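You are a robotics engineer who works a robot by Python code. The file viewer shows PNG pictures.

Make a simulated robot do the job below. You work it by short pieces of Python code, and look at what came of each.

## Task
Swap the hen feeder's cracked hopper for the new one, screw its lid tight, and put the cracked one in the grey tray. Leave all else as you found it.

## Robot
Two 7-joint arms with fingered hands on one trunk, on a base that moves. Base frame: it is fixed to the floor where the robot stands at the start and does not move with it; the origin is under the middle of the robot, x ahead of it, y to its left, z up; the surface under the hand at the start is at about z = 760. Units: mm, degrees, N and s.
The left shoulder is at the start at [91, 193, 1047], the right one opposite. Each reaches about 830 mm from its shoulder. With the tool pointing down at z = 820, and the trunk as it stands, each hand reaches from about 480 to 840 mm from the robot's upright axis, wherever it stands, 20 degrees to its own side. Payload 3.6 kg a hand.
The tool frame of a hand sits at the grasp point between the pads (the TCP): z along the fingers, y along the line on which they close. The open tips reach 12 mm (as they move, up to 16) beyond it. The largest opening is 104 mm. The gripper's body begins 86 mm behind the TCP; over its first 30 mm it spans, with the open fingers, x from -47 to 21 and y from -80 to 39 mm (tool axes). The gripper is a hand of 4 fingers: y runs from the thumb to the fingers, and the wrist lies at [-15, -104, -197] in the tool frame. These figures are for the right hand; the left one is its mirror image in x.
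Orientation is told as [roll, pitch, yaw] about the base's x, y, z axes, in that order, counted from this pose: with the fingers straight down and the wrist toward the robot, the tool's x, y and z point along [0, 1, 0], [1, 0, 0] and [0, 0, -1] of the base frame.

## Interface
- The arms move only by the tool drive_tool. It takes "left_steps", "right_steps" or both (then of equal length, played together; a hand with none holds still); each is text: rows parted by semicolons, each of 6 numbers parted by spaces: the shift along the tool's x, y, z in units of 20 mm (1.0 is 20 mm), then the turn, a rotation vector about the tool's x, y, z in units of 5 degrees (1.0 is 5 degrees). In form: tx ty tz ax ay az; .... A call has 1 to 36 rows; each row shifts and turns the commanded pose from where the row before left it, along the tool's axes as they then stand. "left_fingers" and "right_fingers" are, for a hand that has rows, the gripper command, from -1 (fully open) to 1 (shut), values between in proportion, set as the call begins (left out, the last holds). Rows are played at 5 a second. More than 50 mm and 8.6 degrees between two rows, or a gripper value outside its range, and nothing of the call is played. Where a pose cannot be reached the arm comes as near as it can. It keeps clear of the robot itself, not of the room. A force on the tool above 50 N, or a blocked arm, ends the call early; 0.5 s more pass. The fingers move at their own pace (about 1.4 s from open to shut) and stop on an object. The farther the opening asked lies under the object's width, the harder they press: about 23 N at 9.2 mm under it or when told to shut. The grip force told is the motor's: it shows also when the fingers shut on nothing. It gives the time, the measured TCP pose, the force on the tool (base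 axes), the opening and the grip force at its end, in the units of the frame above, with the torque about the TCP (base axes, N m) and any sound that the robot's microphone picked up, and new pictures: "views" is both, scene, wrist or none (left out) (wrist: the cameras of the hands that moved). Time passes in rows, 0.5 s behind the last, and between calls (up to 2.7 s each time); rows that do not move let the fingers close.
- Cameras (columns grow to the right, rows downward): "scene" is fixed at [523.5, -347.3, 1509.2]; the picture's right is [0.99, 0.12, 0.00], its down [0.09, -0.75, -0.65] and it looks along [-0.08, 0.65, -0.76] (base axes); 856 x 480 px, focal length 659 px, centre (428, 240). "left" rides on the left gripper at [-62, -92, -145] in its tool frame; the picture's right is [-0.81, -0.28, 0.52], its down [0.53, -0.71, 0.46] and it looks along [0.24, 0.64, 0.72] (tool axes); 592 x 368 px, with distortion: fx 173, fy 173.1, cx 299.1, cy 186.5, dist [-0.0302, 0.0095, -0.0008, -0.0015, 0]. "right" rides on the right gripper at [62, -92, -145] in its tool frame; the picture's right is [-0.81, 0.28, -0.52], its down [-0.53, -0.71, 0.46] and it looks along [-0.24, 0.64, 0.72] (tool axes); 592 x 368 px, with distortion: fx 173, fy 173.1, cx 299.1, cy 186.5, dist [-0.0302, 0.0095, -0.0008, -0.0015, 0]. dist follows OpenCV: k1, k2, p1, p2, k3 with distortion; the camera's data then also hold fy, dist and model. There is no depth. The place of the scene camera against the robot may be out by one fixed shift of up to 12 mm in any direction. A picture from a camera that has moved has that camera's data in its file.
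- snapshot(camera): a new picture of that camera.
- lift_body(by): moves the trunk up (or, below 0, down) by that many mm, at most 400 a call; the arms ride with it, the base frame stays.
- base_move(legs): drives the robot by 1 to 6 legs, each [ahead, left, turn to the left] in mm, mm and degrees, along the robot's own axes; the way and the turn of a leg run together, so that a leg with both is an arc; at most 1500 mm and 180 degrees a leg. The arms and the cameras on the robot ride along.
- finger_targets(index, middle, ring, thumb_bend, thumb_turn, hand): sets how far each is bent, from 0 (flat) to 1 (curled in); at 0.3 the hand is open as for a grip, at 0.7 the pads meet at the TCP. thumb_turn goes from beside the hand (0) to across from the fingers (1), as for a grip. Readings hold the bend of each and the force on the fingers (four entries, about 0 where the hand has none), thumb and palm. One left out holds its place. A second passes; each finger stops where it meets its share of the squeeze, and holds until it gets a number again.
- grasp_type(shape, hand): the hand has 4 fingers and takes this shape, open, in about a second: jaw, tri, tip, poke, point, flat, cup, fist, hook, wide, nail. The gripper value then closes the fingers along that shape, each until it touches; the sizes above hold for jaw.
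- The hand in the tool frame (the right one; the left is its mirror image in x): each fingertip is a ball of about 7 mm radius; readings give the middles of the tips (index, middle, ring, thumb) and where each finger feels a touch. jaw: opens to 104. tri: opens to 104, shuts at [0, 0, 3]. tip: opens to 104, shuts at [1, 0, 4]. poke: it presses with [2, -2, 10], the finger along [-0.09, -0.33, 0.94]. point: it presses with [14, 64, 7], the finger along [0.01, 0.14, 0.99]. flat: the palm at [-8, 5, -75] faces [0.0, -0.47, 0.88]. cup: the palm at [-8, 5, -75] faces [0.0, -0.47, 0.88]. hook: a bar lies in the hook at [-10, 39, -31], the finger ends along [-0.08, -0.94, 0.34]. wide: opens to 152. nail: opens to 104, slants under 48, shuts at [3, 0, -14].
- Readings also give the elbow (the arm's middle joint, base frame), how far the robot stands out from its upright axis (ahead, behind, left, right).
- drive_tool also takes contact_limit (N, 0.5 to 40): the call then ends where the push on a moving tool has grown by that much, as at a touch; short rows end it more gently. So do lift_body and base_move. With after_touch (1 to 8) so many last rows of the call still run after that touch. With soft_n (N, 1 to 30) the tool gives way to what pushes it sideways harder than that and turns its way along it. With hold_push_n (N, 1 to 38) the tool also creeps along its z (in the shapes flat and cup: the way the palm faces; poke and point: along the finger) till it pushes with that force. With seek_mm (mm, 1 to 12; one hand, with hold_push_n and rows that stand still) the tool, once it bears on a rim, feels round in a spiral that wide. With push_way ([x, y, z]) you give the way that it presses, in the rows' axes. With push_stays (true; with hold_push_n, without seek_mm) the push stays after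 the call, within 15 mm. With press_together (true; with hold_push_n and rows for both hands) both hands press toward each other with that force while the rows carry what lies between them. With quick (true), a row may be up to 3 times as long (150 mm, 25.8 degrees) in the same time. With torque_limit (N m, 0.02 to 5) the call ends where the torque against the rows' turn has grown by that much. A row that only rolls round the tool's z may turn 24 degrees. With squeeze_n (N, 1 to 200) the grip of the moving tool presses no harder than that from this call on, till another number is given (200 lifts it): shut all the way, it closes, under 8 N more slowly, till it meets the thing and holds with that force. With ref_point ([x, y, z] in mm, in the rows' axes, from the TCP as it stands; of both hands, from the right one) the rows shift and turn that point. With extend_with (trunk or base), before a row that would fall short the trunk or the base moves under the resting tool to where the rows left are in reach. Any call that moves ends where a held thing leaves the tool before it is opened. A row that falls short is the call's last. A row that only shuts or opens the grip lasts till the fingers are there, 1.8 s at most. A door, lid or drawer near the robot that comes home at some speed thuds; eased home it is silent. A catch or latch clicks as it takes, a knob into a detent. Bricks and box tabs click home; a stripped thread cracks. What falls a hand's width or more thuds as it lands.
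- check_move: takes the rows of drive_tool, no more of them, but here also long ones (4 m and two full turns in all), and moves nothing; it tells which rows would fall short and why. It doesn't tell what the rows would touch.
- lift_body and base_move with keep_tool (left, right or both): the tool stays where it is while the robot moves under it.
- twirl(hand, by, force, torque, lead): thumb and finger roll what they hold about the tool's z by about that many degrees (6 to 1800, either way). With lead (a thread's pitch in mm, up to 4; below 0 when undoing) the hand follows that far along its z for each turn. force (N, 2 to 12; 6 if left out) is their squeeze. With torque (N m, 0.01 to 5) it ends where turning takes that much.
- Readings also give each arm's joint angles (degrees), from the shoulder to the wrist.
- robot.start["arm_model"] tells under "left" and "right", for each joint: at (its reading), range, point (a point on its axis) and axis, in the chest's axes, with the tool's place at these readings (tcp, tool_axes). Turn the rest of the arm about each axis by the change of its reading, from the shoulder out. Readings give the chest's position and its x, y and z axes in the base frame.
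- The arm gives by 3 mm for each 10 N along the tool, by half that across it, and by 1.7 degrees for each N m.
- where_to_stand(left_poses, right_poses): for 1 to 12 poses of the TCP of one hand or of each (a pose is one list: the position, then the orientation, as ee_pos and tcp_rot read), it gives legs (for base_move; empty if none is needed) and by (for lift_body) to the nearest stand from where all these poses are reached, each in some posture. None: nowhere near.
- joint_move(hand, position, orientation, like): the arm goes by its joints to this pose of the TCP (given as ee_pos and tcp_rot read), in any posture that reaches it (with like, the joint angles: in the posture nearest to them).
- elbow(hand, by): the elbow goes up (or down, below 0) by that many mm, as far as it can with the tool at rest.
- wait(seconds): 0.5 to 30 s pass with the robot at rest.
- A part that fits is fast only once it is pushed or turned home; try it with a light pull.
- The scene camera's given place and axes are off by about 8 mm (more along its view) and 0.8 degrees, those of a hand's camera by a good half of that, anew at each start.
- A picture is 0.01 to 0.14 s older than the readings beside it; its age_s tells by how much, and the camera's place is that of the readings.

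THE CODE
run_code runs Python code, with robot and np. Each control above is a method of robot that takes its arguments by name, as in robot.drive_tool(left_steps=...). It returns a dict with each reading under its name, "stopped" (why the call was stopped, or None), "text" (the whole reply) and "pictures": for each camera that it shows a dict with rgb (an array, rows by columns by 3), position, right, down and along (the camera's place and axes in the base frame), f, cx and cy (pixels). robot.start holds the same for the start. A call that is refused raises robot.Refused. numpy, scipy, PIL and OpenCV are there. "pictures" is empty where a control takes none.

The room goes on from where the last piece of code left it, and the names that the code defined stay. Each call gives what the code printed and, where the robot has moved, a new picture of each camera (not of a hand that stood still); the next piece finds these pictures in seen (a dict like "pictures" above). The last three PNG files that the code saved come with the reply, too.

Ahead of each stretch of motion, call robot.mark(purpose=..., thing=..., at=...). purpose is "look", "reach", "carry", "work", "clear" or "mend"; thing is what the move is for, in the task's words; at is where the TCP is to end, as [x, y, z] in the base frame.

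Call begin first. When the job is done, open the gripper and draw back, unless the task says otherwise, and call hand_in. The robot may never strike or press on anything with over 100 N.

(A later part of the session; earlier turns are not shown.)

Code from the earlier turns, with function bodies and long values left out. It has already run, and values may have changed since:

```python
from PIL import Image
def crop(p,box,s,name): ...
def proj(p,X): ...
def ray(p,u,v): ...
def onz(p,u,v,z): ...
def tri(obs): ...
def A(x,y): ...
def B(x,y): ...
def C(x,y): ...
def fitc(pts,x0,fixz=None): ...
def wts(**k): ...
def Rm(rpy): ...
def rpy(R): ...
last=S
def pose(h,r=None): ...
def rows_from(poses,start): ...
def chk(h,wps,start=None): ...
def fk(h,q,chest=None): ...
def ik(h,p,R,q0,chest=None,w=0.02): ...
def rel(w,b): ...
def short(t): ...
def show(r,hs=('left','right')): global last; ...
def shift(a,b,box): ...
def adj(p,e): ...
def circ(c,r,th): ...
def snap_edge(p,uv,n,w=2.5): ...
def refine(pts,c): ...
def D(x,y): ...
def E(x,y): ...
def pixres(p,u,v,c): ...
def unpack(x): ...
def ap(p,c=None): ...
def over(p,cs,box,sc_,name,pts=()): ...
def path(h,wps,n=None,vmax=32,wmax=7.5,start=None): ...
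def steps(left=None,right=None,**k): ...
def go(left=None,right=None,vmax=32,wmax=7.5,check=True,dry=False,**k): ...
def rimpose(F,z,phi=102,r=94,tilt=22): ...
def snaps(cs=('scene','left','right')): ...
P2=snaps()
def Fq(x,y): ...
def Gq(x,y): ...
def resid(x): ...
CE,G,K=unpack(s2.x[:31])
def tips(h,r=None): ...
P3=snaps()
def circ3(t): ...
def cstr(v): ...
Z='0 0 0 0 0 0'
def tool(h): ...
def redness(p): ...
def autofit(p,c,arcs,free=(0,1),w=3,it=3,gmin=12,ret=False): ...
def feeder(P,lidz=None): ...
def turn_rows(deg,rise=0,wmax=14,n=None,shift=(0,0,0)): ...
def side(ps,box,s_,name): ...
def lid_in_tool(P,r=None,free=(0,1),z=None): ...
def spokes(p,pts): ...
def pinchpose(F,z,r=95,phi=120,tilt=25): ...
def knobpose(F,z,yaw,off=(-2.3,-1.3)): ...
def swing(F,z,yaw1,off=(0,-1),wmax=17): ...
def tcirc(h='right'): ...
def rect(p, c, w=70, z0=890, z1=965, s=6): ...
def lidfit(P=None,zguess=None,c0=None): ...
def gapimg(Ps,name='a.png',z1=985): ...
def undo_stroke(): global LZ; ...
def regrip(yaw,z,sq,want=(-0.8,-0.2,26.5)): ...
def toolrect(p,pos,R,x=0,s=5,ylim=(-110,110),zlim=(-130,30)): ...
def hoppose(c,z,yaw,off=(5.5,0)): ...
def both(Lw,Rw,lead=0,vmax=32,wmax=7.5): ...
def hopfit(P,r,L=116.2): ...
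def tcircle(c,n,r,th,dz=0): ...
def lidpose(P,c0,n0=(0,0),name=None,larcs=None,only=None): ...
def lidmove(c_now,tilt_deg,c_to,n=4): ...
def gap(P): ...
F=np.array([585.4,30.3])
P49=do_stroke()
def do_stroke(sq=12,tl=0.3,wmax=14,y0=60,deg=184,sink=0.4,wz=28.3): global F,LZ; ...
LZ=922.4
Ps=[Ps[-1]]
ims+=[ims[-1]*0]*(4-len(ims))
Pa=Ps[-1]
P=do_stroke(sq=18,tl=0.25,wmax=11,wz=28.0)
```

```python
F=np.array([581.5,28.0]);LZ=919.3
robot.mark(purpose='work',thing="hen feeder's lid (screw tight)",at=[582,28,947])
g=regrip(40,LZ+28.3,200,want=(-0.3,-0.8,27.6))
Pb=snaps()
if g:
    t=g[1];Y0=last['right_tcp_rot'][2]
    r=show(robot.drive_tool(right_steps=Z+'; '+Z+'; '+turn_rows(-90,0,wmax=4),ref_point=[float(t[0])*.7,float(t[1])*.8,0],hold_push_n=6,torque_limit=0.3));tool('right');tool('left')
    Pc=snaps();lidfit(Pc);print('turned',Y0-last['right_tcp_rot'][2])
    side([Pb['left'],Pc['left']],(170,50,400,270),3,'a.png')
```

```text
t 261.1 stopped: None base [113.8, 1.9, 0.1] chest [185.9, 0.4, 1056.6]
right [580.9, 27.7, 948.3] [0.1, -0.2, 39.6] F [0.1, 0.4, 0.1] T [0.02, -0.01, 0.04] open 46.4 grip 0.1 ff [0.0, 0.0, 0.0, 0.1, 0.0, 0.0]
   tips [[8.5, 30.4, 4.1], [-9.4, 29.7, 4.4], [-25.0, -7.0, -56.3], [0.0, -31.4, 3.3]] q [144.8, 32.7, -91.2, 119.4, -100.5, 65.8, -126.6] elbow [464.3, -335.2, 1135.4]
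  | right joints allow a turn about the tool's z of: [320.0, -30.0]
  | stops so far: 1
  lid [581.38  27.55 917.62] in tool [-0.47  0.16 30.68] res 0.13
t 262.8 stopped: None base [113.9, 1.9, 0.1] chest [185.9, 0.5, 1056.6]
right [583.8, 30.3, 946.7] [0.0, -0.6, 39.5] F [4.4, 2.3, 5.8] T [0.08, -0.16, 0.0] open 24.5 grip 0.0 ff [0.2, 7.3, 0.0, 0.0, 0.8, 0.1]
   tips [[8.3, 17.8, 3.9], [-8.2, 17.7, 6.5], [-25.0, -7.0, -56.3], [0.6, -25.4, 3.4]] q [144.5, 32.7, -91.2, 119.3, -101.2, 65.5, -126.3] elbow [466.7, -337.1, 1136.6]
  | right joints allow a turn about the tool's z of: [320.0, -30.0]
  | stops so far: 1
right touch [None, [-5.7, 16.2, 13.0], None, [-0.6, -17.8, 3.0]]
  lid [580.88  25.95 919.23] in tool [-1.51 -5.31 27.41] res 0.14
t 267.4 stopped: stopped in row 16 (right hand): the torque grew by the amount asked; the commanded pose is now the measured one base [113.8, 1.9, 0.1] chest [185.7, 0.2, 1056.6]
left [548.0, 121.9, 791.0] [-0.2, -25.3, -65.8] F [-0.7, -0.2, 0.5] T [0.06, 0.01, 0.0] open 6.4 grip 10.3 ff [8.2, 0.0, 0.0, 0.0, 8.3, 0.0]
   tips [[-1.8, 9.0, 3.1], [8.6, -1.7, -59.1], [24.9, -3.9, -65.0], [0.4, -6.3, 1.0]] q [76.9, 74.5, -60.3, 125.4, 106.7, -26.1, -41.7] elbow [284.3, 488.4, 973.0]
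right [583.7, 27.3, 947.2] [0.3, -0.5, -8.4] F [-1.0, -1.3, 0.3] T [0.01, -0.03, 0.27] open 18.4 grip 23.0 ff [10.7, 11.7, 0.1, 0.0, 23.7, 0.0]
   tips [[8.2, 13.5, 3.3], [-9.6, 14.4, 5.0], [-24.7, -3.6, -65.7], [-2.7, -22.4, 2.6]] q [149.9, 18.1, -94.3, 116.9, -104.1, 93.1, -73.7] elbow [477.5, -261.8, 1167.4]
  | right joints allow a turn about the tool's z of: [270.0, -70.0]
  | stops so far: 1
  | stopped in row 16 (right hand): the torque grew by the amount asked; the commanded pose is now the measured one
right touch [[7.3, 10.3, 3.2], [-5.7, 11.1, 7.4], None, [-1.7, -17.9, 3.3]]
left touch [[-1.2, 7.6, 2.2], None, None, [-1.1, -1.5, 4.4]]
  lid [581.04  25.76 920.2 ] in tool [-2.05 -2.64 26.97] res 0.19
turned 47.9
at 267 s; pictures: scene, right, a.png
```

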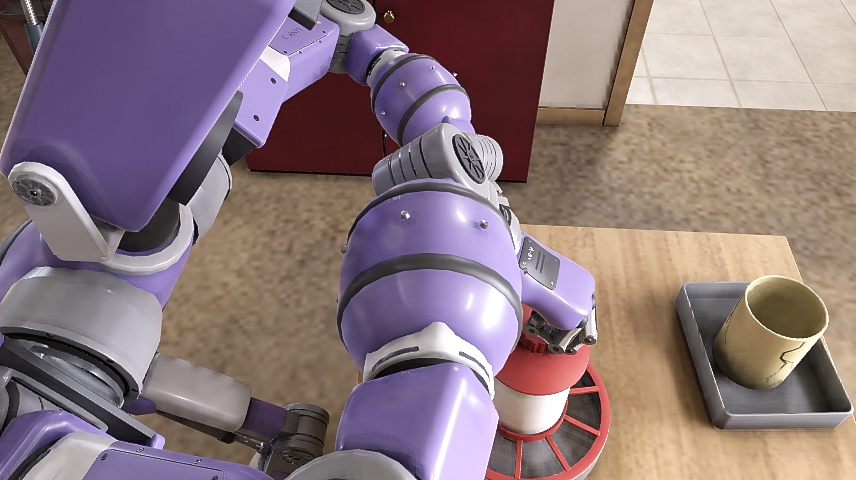

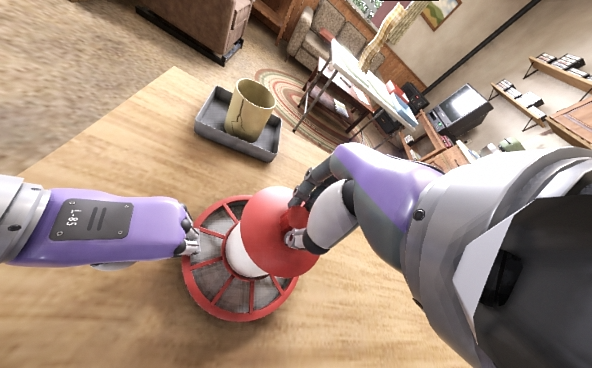

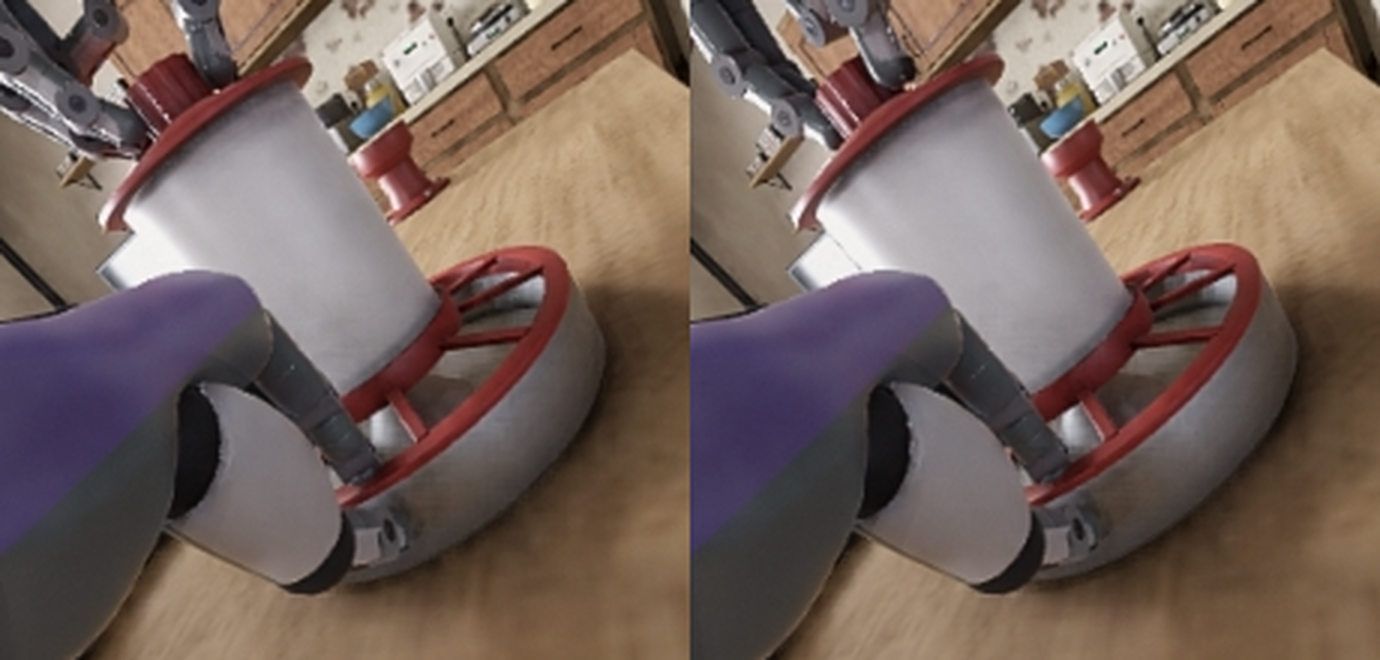

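```python
Y0=last['right_tcp_rot'][2]
r=show(robot.drive_tool(right_steps=turn_rows(-45,0,wmax=2.5),ref_point=[-1.5,-2.0,0],hold_push_n=6,torque_limit=0.22));tool('right');tool('left')
Pd=snaps();lidfit(Pd);print('turned',Y0-last['right_tcp_rot'][2])
side([Pc['left'],Pd['left']],(170,50,400,270),3,'a.png');side([Pc['right'],Pd['right']],(255,185,325,265),9,'b.png')
```

```text
t 270.1 stopped: stopped in row 7 (right hand): the torque grew by the amount asked; the commanded pose is now the measured one base [113.8, 1.9, 0.1] chest [185.5, 0.2, 1056.6]
left [548.1, 122.1, 791.1] [-0.2, -25.3, -65.8] F [2.0, 0.6, 0.3] T [0.1, 0.03, -0.03] open 5.8 grip 9.6 ff [9.2, 0.0, 0.0, 0.0, 9.3, 0.0]
   tips [[-1.8, 9.0, 3.1], [8.6, -1.7, -59.1], [24.9, -3.9, -65.0], [0.4, -6.3, 1.0]] q [76.9, 74.5, -60.3, 125.3, 106.8, -26.1, -41.8] elbow [284.3, 488.4, 973.0]
right [583.2, 26.7, 946.6] [0.3, -0.9, -20.6] F [-3.2, -1.5, 1.1] T [-0.05, -0.03, 0.42] open 18.0 grip 22.6 ff [12.3, 14.4, 0.0, 0.1, 26.6, 0.1]
   tips [[9.1, 14.4, 2.6], [-8.9, 14.7, 3.9], [-24.7, -3.6, -65.7], [-2.7, -22.4, 2.6]] q [150.3, 14.1, -94.8, 113.5, -101.1, 99.5, -63.1] elbow [484.8, -240.2, 1169.1]
  | right joints allow a turn about the tool's z of: [260.0, -90.0]
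  | stops so far: 1
  | stopped in row 7 (right hand): the torque grew by the amount asked; the commanded pose is now the measured one
right touch [[7.9, 9.8, 2.3], [-6.1, 10.9, 6.7], None, [-0.5, -17.9, 3.3]]
left touch [[-1.0, 7.8, 1.3], None, None, [-1.0, -1.6, 3.5]]
  lid [582.08  25.64 919.16] in tool [-1.53 -1.11 27.42] res 0.25
turned 12.200000000000001
at 270 s; pictures: scene, right, a.png, b.png
```

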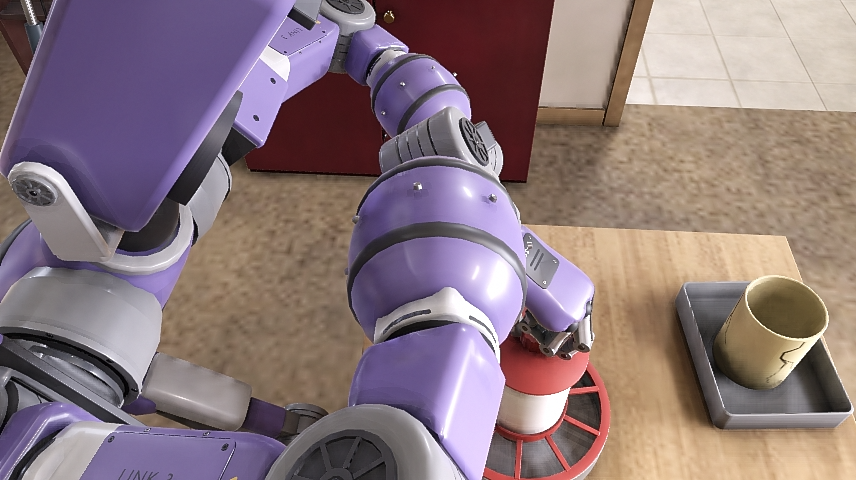

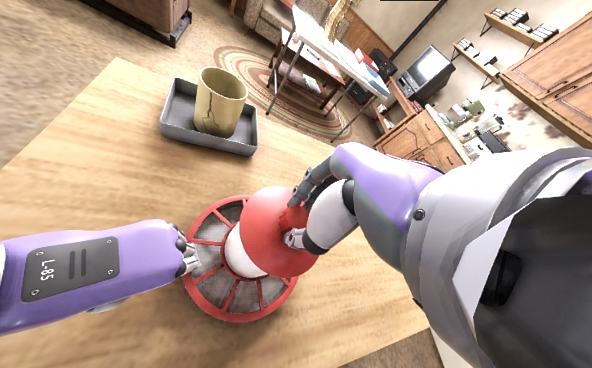

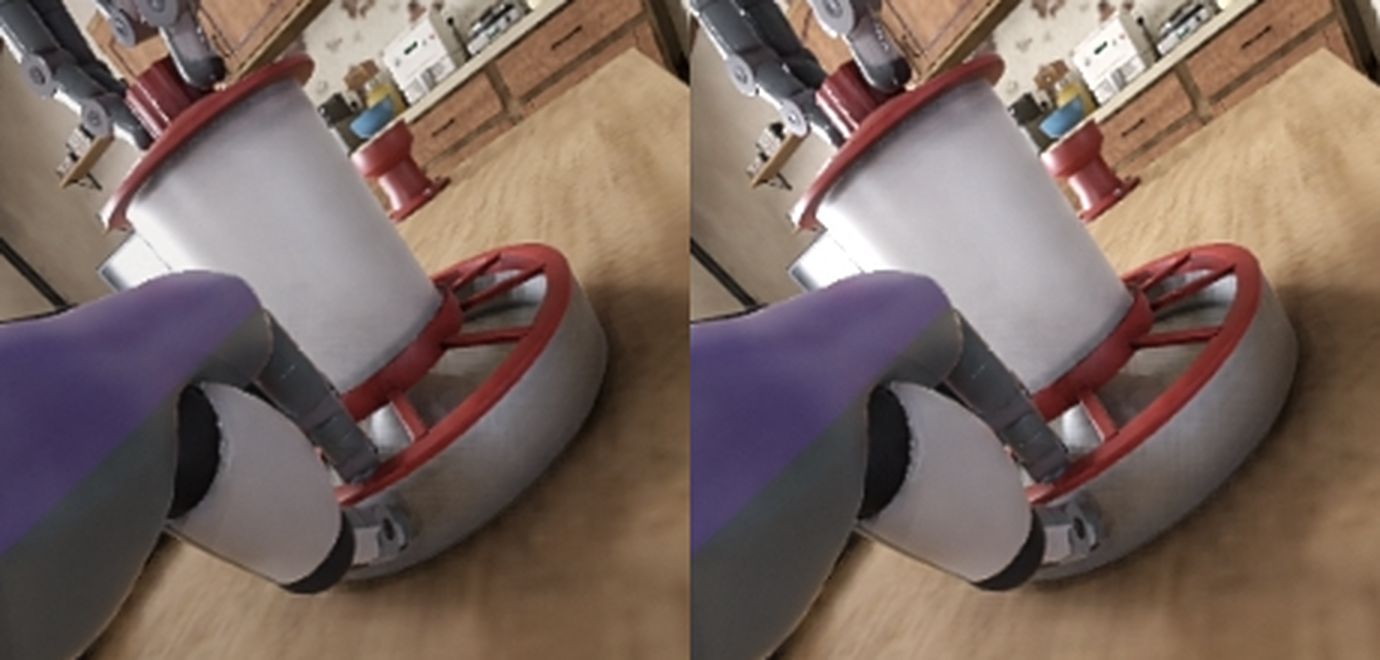

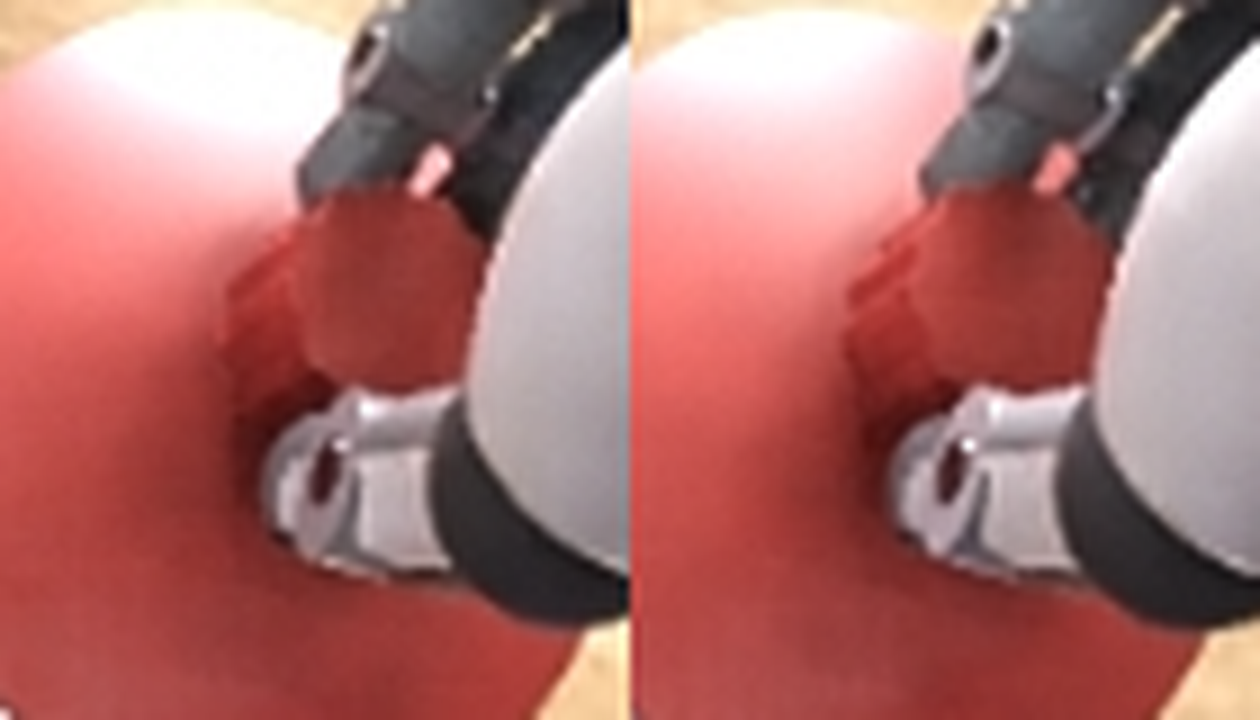

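```python
F=np.array([581.5,27.5])
Image.fromarray(np.concatenate([rect(ap(P['left']),F,w=25,z0=925,z1=965,s=10) for P in(Pb,Pc,Pd)],1)).save('a.png')
side([Pc['scene'],Pd['scene']],(510,325,560,365),12,'b.png')
for nm,P,c in(('start',P3,[584.7,50.1]),('now',Pd,[581.5,28])):
    p=ap(P['scene']);a=autofit(p,[*c,*G['pan'][2:]],[(-115,25)],w=4);b=autofit(p,[*c,*G['lid'][2:]],[(-115,-10)],w=4)
    print(nm,a,b,b[0][:2]-a[0][:2])
print(show(robot.wait(seconds=0.5),['right'])['right_wrist_torque'])
```

```text
start (array([584.94,  50.33, 797.33, 100.47]), 0.26, 35) (array([584.02,  49.71, 919.51,  54.56]), 0.12, 27) [-0.92 -0.62]
code9:15: RuntimeWarning: invalid value encountered in scalar divide
  return uv+n*(g[m]@ss[m]/g[m].sum()),g[i]
now (array([580.26,  27.86, 797.33, 100.47]), 0.25, 21) (array([579.95,  26.2 , 919.51,  54.56]), 0.15, 27) [-0.31 -1.67]
t 270.6 stopped: None base [113.8, 1.9, 0.1] chest [185.5, 0.3, 1056.6]
right [583.2, 26.7, 946.7] [0.4, -0.8, -20.5] F [-2.9, -0.4, 2.1] T [-0.03, -0.01, 0.42] open 17.5 grip 23.4 ff [11.9, 13.7, 0.0, 0.0, 26.4, 0.0]
   tips [[9.1, 14.4, 2.6], [-8.8, 13.7, 4.6], [-24.7, -3.6, -65.7], [-2.7, -22.4, 2.6]] q [150.3, 14.1, -94.8, 113.4, -101.1, 99.5, -63.1] elbow [484.8, -240.2, 1169.1]
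  | stops so far: 1
[-0.03, -0.01, 0.42]
at 271 s; pictures: scene, a.png, b.png
```

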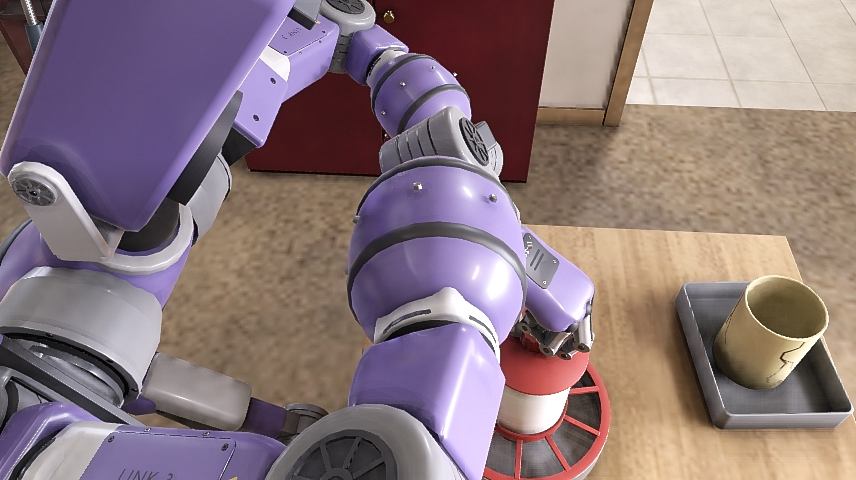

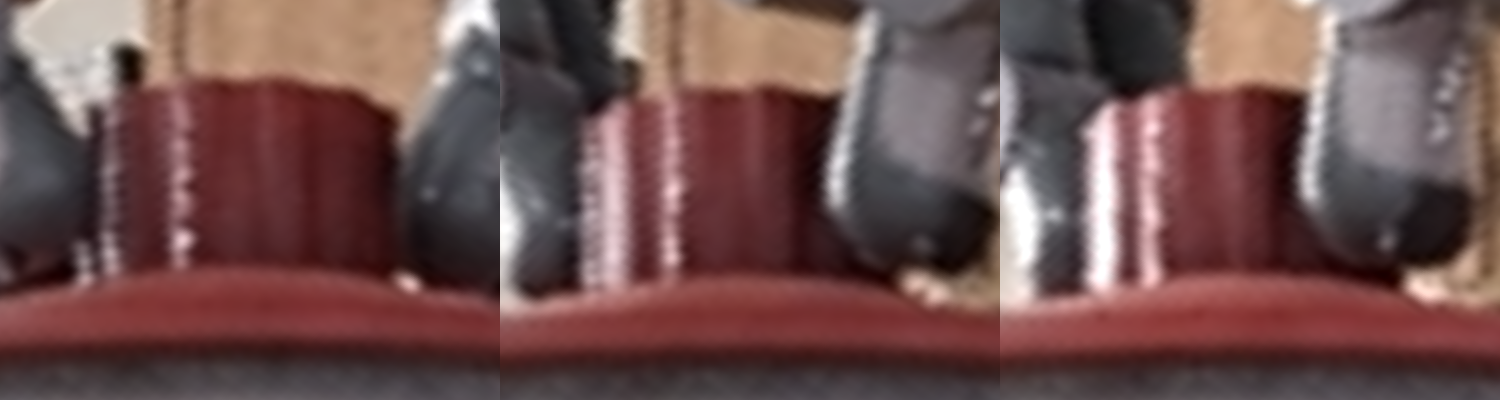

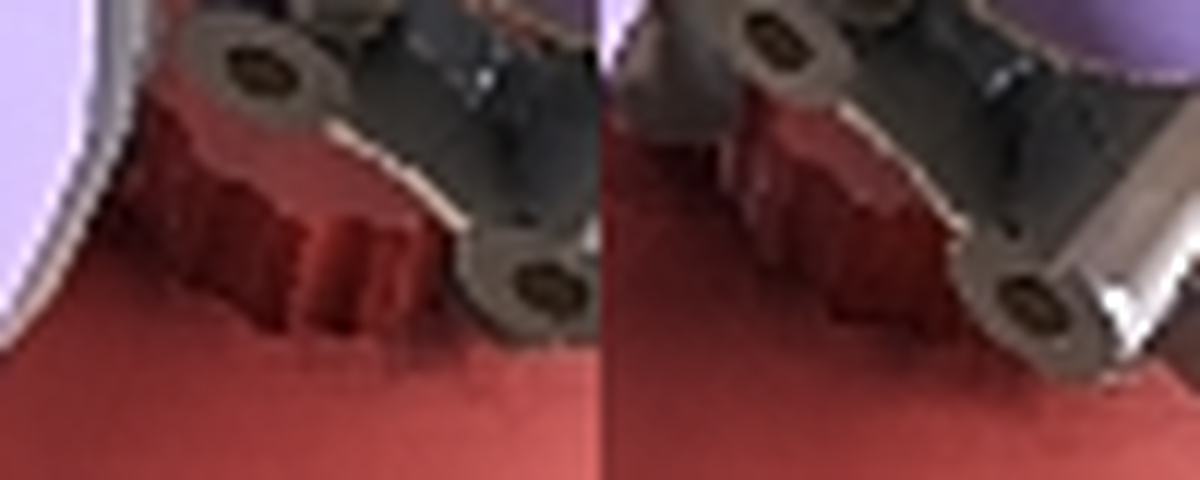

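```python
Y0=last['right_tcp_rot'][2]
r=show(robot.drive_tool(right_steps=turn_rows(-18,0,wmax=2.0),ref_point=[-1.5,-2.0,0],hold_push_n=6,torque_limit=0.22));tool('right');tool('left')
Pe=snaps();lidfit(Pe);print('turned',Y0-last['right_tcp_rot'][2])
Image.fromarray(np.concatenate([rect(ap(P['left']),F,w=25,z0=925,z1=965,s=10) for P in(Pc,Pd,Pe)],1)).save('a.png')
side([Pd['left'],Pe['left']],(170,50,400,270),3,'b.png')
```

```text
t 272.5 stopped: stopped in row 5 (left hand): the held thing left the tool; the commanded pose is now the measured one base [113.9, 1.9, 0.1] chest [185.4, -0.1, 1056.6]
left [547.6, 121.8, 791.1] [-0.3, -24.8, -66.0] F [-3.1, 0.0, 0.4] T [0.05, 0.07, -0.04] open 5.3 grip 9.7 ff [0.1, 0.1, 0.1, 0.1, 12.0, 0.0]
   tips [[-2.5, 12.3, 4.9], [8.3, -1.9, -58.1], [24.9, -3.9, -65.0], [0.1, -7.1, 1.7]] q [77.1, 74.4, -60.4, 125.3, 106.4, -26.6, -41.3] elbow [280.5, 484.7, 972.7]
right [583.6, 24.6, 949.7] [0.7, -1.0, -27.0] F [0.8, -2.6, 4.4] T [-0.03, -0.01, 0.07] open 10.1 grip 0.0 ff [0.0, 0.1, 0.0, 0.1, 0.0, 0.0]
   tips [[10.3, 14.4, 4.8], [-9.4, 14.3, 7.2], [-25.0, -6.9, -56.2], [-4.0, -26.4, 4.1]] q [150.5, 12.1, -94.9, 111.1, -99.1, 102.7, -57.7] elbow [485.1, -228.9, 1175.6]
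  | right joints allow a turn about the tool's z of: [260.0, -90.0]
  | stops so far: 1
  | stopped in row 5 (left hand): the held thing left the tool; the commanded pose is now the measured one
right touch None
left touch [None, None, None, [-0.8, -1.5, 3.9]]
  lid [580.91  24.76 918.86] in tool [-1.46 -3.01 30.78] res 0.21
turned 6.5
at 273 s; pictures: scene, right, a.png, b.png
```

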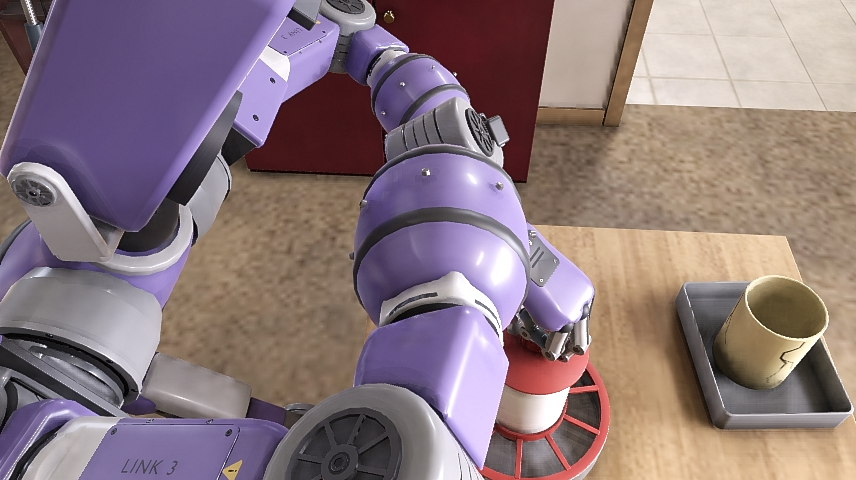

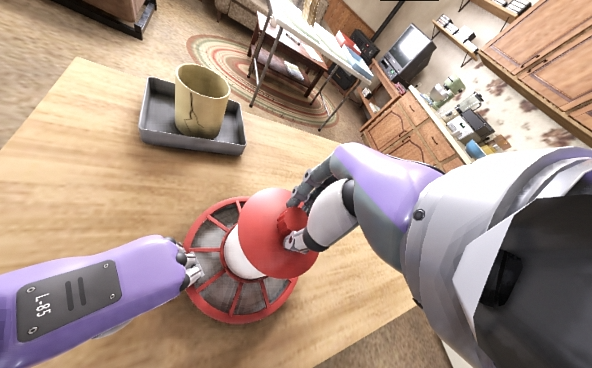

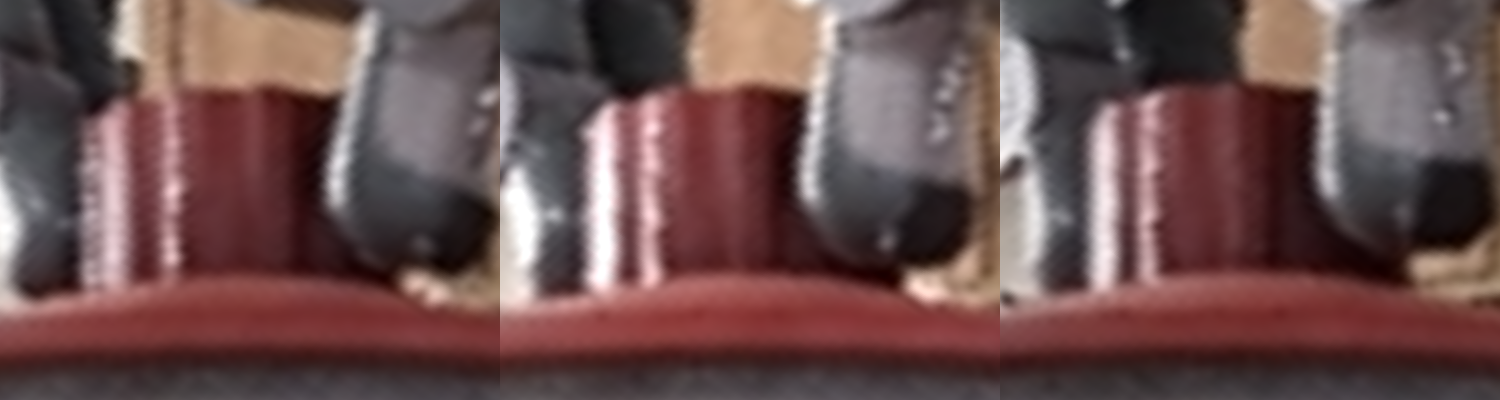

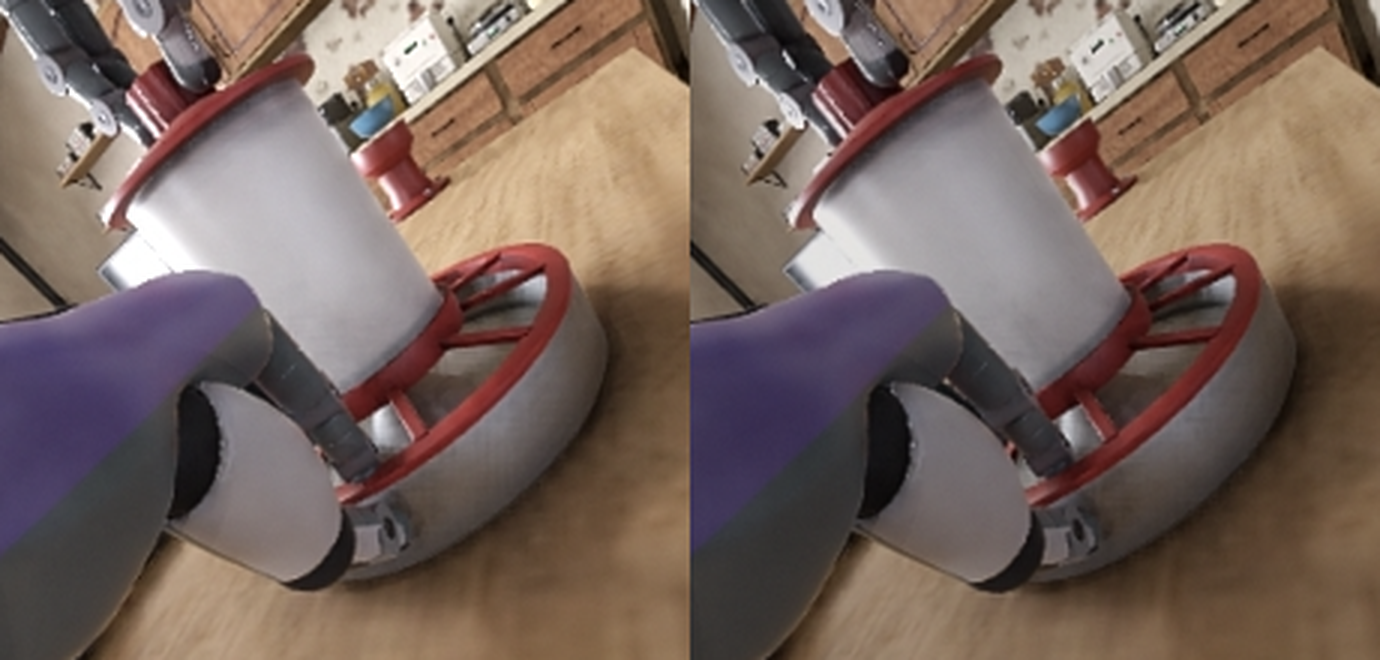

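```python
print(last['text'])
r=show(robot.wait(seconds=0.8));tool('right');tool('left')
Pf=snaps();lidfit(Pf)
Image.fromarray(np.concatenate([rect(ap(P['left']),F,w=25,z0=925,z1=965,s=10) for P in(Pd,Pe,Pf)],1)).save('a.png')
```

```text
time_s: 272.5
left_ee_pos: [547.6, 121.8, 791.1]
left_tcp_rot: [-0.3, -24.8, -66.0]
left_contact_force: [-3.1, 0.0, 0.4]
left_wrist_torque: [0.05, 0.07, -0.04]
left_opening: 5.3
left_grip_force: 9.7
left_shape: tip
left_bend: [0.65, 1.0, 1.0, 0.69, 1.0]
left_finger forces: [0.1, 0.1, 0.1, 0.1, 12.0, 0.0]
left_fingertips: [[-2.5, 12.3, 4.9], [8.3, -1.9, -58.1], [24.9, -3.9, -65.0], [0.1, -7.1, 1.7]]
left_touch: [-, -, -, [-0.8, -1.5, 3.9]]
left_joint angles: [77.1, 74.4, -60.4, 125.3, 106.4, -26.6, -41.3]
left_elbow: [280.5, 484.7, 972.7]
right_ee_pos: [583.6, 24.6, 949.7]
right_tcp_rot: [0.7, -1.0, -27.0]
right_contact_force: [0.8, -2.6, 4.4]
right_wrist_torque: [-0.03, -0.01, 0.07]
right_opening: 10.1
right_grip_force: 0.0
right_shape: tri
right_bend: [0.62, 0.62, 0.95, 0.66, 1.0]
right_finger forces: [0.0, 0.1, 0.0, 0.1, 0.0, 0.0]
right_fingertips: [[10.3, 14.4, 4.8], [-9.4, 14.3, 7.2], [-25.0, -6.9, -56.2], [-4.0, -26.4, 4.1]]
right_joint angles: [150.5, 12.1, -94.9, 111.1, -99.1, 102.7, -57.7]
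right_elbow: [485.1, -228.9, 1175.6]
right joints allow a turn about the tool's z of: [260.0, -90.0]
trunk travel left (down, up): [-272.0, 264.0]
robot x, y, heading: [113.9, 1.9, 0.1]
stands out: [518.0, 289.0, 557.0, 287.0]
chest position: [185.4, -0.1, 1056.6]
chest axes: [[0.8129, 0.0016, -0.5824], [-0.0017, 1.0, 0.0004], [0.5824, 0.0007, 0.8129]]
stops so far: 1
stopped in row 5 (left hand): the held thing left the tool; the commanded pose is now the measured one
t 273.3 stopped: None base [113.8, 1.9, 0.1] chest [184.3, 0.2, 1057.0]
left [547.6, 121.9, 791.3] [-0.3, -24.8, -65.9] F [-2.0, -0.5, 1.2] T [0.07, 0.05, 0.01] open 5.3 grip 10.1 ff [0.0, 0.1, 0.0, 0.1, 11.7, 0.0]
   tips [[-2.5, 12.3, 4.9], [8.3, -1.9, -58.1], [24.9, -3.9, -65.0], [0.1, -7.1, 1.7]] q [77.1, 74.4, -60.3, 125.3, 106.4, -26.5, -41.4] elbow [280.5, 484.7, 972.7]
right [583.8, 24.6, 950.8] [0.5, -1.1, -27.3] F [-0.3, -3.7, 7.0] T [-0.06, -0.09, 0.0] open 0.0 grip 19.5 ff [0.0, 0.1, 0.1, 0.0, 0.0, 0.0]
   tips [[12.3, 12.8, 7.2], [-8.9, 14.5, 8.0], [-25.0, -6.9, -56.2], [-4.6, -27.3, 5.2]] q [150.6, 12.1, -94.8, 110.9, -98.9, 102.9, -57.8] elbow [485.1, -228.9, 1175.6]
  | stops so far: 1
right touch None
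left touch [None, None, None, [-0.3, -1.9, 3.7]]
  lid [580.23  25.26 918.29] in tool [-1.34 -4.1  32.42] res 0.15
at 273 s; pictures: scene, right, a.png
```

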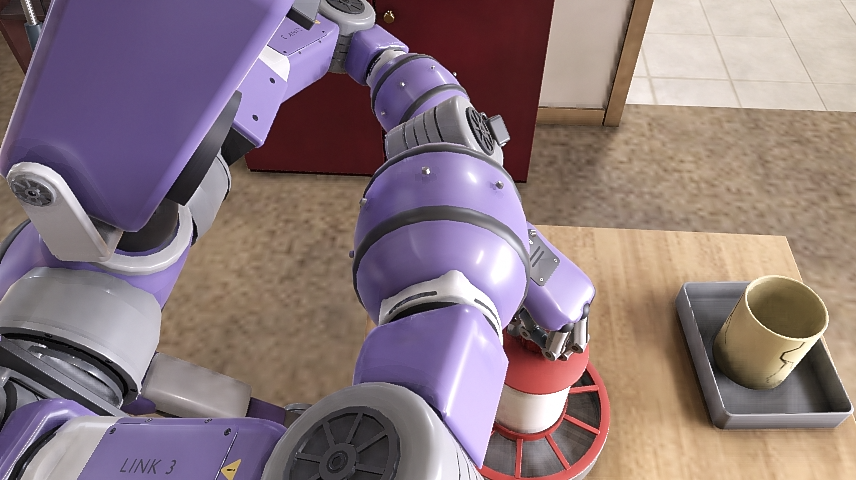

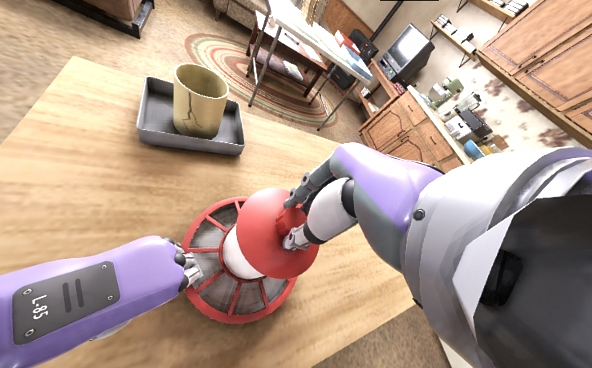

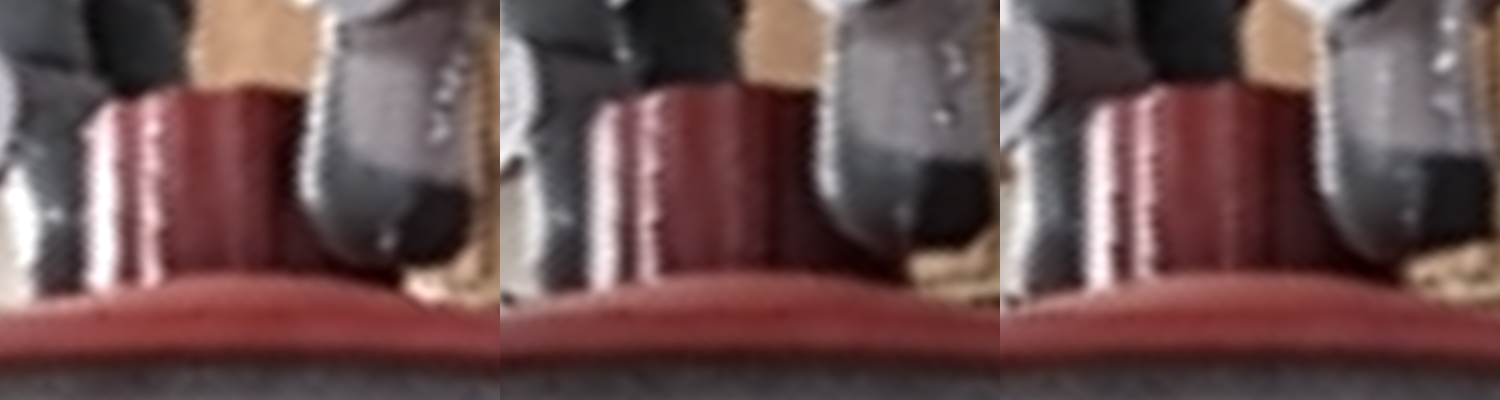

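```python
F=np.array([580.6,26.0]);LZ=918.7
robot.mark(purpose='mend',thing="hen feeder's lid (check it is tight)",at=[581,26,947])
p,R=pose('right');w=knobpose(F,947.3,-27,off=(-0.5,-1.0));w=(np.array(w[:3]),Rm(w[3:]))
r=show(robot.drive_tool(right_steps=rows_from([(p,R),(p,R),((p+w[0])/2,w[1]),w],(p,R)),right_fingers=0.1),['right']);tool('right')
c,t,e=lidfit()
d=np.clip(t-np.array([-0.4,-1.0,28.6]),-2.5,2.5)*0.7
r=show(robot.drive_tool(right_steps=cstr([*d/20,0,0,0])+'; '+'; '.join([Z]*6),right_fingers=1,squeeze_n=200));tool('right');tool('left')
Pg=snaps();lidfit(Pg)
```

```text
t 276.4 stopped: None base [113.8, 1.9, 0.1] chest [184.9, -0.6, 1057.1]
right [582.4, 26.0, 944.8] [-0.2, 0.1, -26.9] F [0.2, -0.5, 0.1] T [0.0, 0.03, -0.03] open 46.4 grip 0.1 ff [0.0, 0.1, 0.1, 0.1, 0.0, 0.0]
   tips [[7.8, 31.0, 4.1], [-8.8, 31.5, 4.4], [-25.0, -6.9, -56.2], [0.3, -31.4, 3.1]] q [149.9, 11.7, -95.0, 110.6, -98.4, 102.6, -58.2] elbow [488.2, -226.2, 1170.7]
  | right joints allow a turn about the tool's z of: [260.0, -90.0]
  | stops so far: 1
right touch None
  lid [583.59  28.14 919.03] in tool [ 2.54  0.13 25.76] res 0.18
t 278.3 stopped: None base [113.9, 1.9, 0.1] chest [185.0, -0.8, 1057.1]
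left [548.3, 120.4, 790.7] [-0.4, -25.0, -65.8] F [-1.1, 0.3, 1.0] T [0.06, 0.02, 0.0] open 5.5 grip 10.3 ff [0.0, 0.0, 0.0, 0.1, 11.4, 0.1]
   tips [[-2.5, 12.3, 4.9], [7.7, -2.3, -59.2], [24.9, -3.9, -65.0], [0.3, -6.6, 1.2]] q [77.0, 74.5, -60.4, 125.4, 106.4, -26.4, -41.4] elbow [284.2, 487.7, 972.6]
right [585.2, 26.7, 947.7] [0.0, -0.3, -27.3] F [3.7, -2.1, 6.5] T [-0.04, -0.09, -0.07] open 10.0 grip 0.0 ff [0.1, 0.1, 0.0, 0.1, 0.0, 0.0]
   tips [[10.5, 15.6, 7.0], [-8.8, 16.9, 6.5], [-25.0, -6.9, -56.2], [-0.3, -25.9, 5.1]] q [150.2, 11.6, -94.8, 109.8, -98.5, 102.9, -58.6] elbow [486.8, -226.6, 1170.5]
  | right joints allow a turn about the tool's z of: [260.0, -90.0]
  | stops so far: 1
right touch None
left touch [None, None, None, [-0.5, -1.8, 3.4]]
  lid [584.51  28.38 918.86] in tool [ 1.18 -1.53 28.84] res 0.21
at 278 s; pictures: scene, right
```

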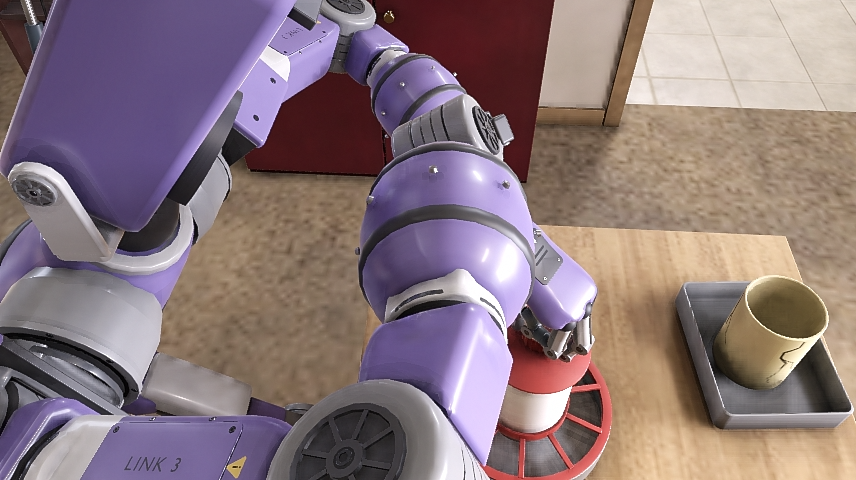

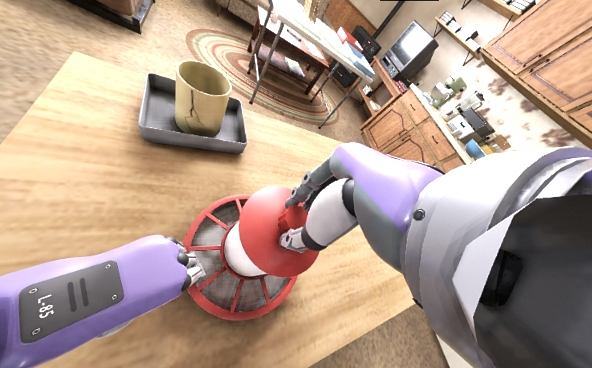

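```python
Y0=last['right_tcp_rot'][2]
robot.mark(purpose='work',thing="hen feeder's lid (check it is tight)",at=[585,27,948])
r=show(robot.drive_tool(right_steps=Z+'; '+Z+'; '+turn_rows(-24,0,wmax=2.5),ref_point=[0,-1.5,0],torque_limit=0.45));tool('right');tool('left')
Ph=snaps();lidfit(Ph);print('turned',Y0-last['right_tcp_rot'][2])
F=np.array([583.5,28.])
Image.fromarray(np.concatenate([rect(ap(P['left']),F,w=25,z0=925,z1=965,s=10) for P in(Pf,Pg,Ph)],1)).save('a.png')
side([Pg['left'],Ph['left']],(170,50,400,270),3,'b.png')
```

```text
t 281.4 stopped: None base [113.8, 1.9, 0.1] chest [184.9, -0.8, 1057.6]
left [548.2, 120.1, 790.6] [-0.4, -25.0, -65.8] F [-2.0, -1.6, 1.8] T [0.03, 0.03, -0.04] open 5.5 grip 9.9 ff [0.1, 0.1, 0.0, 0.0, 10.5, 0.1]
   tips [[-2.5, 12.3, 4.9], [7.7, -2.3, -59.2], [24.9, -3.9, -65.0], [0.3, -6.6, 1.2]] q [77.0, 74.4, -60.4, 125.3, 106.3, -26.3, -41.4] elbow [280.2, 485.4, 972.5]
right [584.3, 27.5, 949.7] [0.1, 0.2, -51.4] F [5.8, 0.6, 8.3] T [-0.21, -0.13, -0.02] open 0.1 grip 22.6 ff [0.0, 0.0, 0.1, 0.0, 0.0, 0.1]
   tips [[12.7, 9.1, 6.7], [-3.3, 17.8, 8.3], [-25.9, -3.2, -66.1], [-6.6, -24.1, 4.7]] q [152.6, 4.4, -98.7, 98.9, -87.5, 109.1, -40.5] elbow [484.3, -187.8, 1185.2]
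  | right joints allow a turn about the tool's z of: [230.0, -120.0]
  | stops so far: 1
right touch None
left touch [None, None, None, [0.9, -2.2, 3.8]]
  lid [581.35  25.95 919.39] in tool [-3.32 -0.53 30.31] res 0.18
turned 24.099999999999998
at 281 s; pictures: scene, right, a.png, b.png
```

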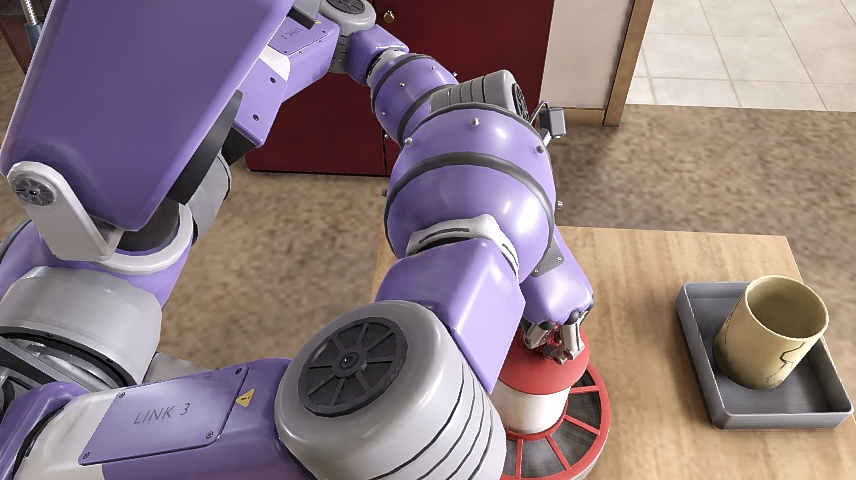

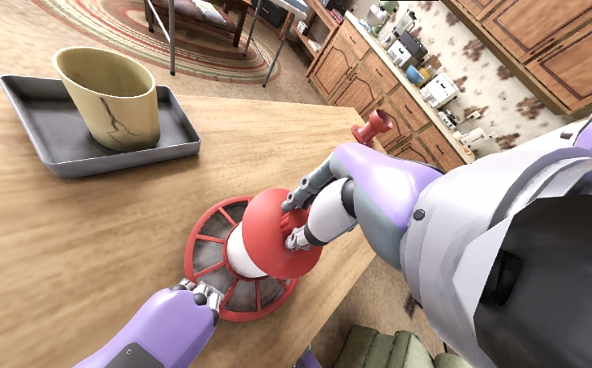

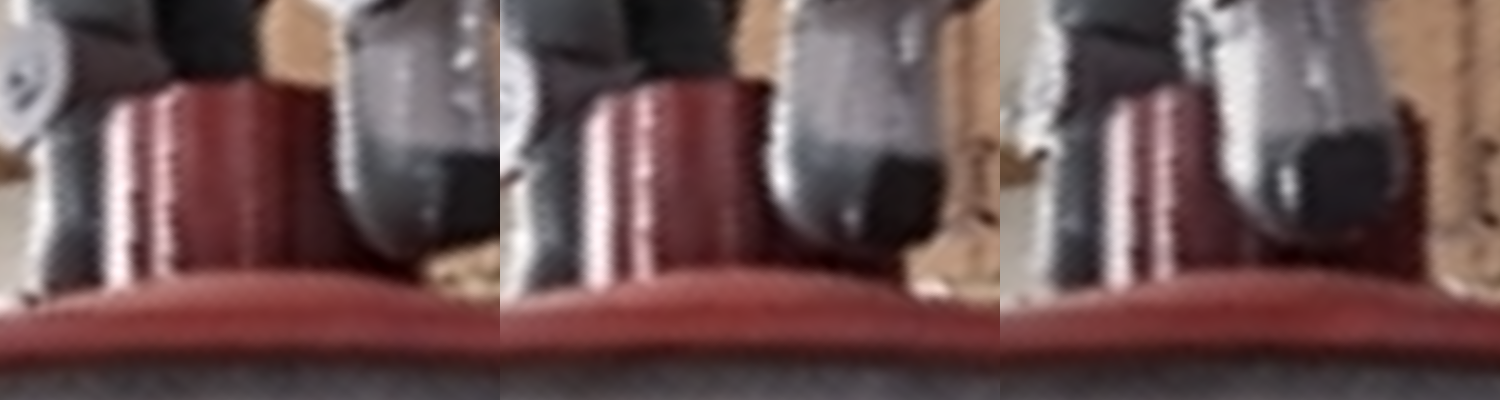

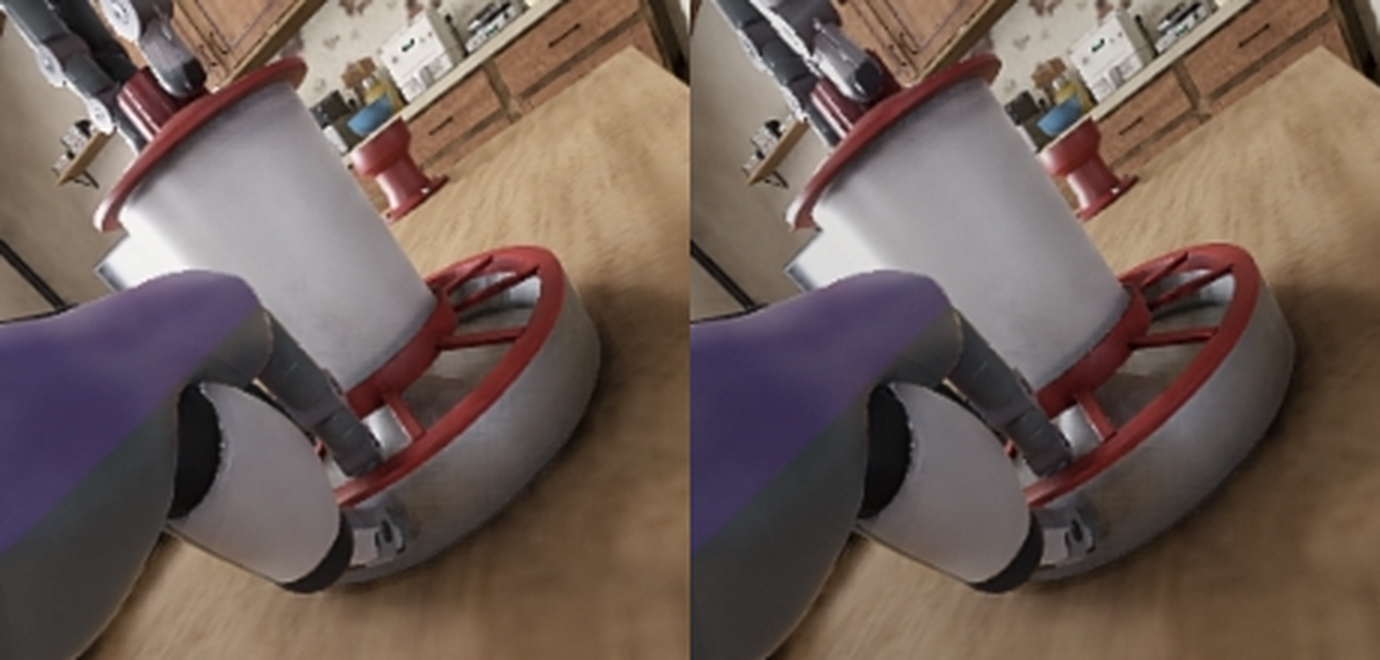

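```python
F=np.array([581.5,27.0])
pL,RL=pose('left');pR,RR=pose('right')
pl_=[(pL,RL)]*4+path('left',[[pL[0],pL[1]+1,825,0,-25,-66],[536,150,870,0,-20,-58]],vmax=16)
pr_=[(pR,RR)]*4+path('right',[[pR[0],pR[1],985,0,0,-48],[570,-15,1015,0,0,-36]],vmax=18)
n=max(len(pl_),len(pr_));pl_+=[pl_[-1]]*(n-len(pl_));pr_+=[pr_[-1]]*(n-len(pr_))
st=dict(left_steps=rows_from(pl_,(pL,RL)),right_steps=rows_from(pr_,(pR,RR)))
t=robot.check_move(**st)['text'];print(n,t)
if 'fall short' not in t:
    robot.mark(purpose='clear',thing="hen feeder",at=[570,-15,1015])
    r=show(robot.drive_tool(**st,left_fingers=0.38,right_fingers=-0.3))
    Pi=snaps();feeder(Pi)
    side([P2['left'],Pi['left']],(190,50,410,290),3,'a.png')
```

```text
12 every row is in reach
left fingertips at the last pose, as now bent (base frame): [[541.0, 139.0, 869.0], [532.0, 174.0, 925.0], [544.0, 187.0, 929.0], [535.0, 157.0, 866.0]]
right fingertips at the last pose, as now bent (base frame): [[584.0, -10.0, 1005.0], [581.0, -29.0, 1003.0], [551.0, -34.0, 1077.0], [545.0, -7.0, 1006.0]]
t 286.1 stopped: None base [113.8, 1.9, 0.1] chest [184.8, -0.6, 1057.6]
left [536.3, 151.6, 870.3] [0.2, -20.1, -58.2] F [-0.2, -0.1, -0.4] T [0.03, 0.0, 0.02] open 34.6 grip 0.1 ff [0.0, 0.1, 0.1, 0.0, 0.0, 0.0]
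   tips [[0.3, 23.6, 4.2], [9.5, -4.5, -47.1], [24.3, -6.6, -54.7], [0.3, -24.7, 3.3]] q [85.9, 84.4, -54.4, 135.4, 97.4, -33.6, -15.4] elbow [253.2, 504.9, 1021.5]
right [567.5, -15.0, 1011.4] [-0.2, 0.2, -35.6] F [0.0, 0.2, 0.4] T [-0.03, 0.02, 0.02] open 66.6 grip 0.1 ff [0.0, 0.0, 0.1, 0.0, 0.0, 0.1]
   tips [[9.1, 41.0, 3.3], [-9.1, 39.6, 4.9], [-24.8, -6.6, -54.4], [0.4, -42.4, 3.6]] q [158.2, 17.1, -91.7, 110.3, -88.0, 108.8, -56.9] elbow [460.8, -257.0, 1210.5]
  | left joints allow a turn about the tool's z of: [190.0, -20.0]
  | right joints allow a turn about the tool's z of: [250.0, -100.0]
  | stops so far: 1
 scene pan (array([580.77,  27.19, 797.33, 100.47]), 0.28, 27)
at 286 s; pictures: scene, right, left, a.png
```

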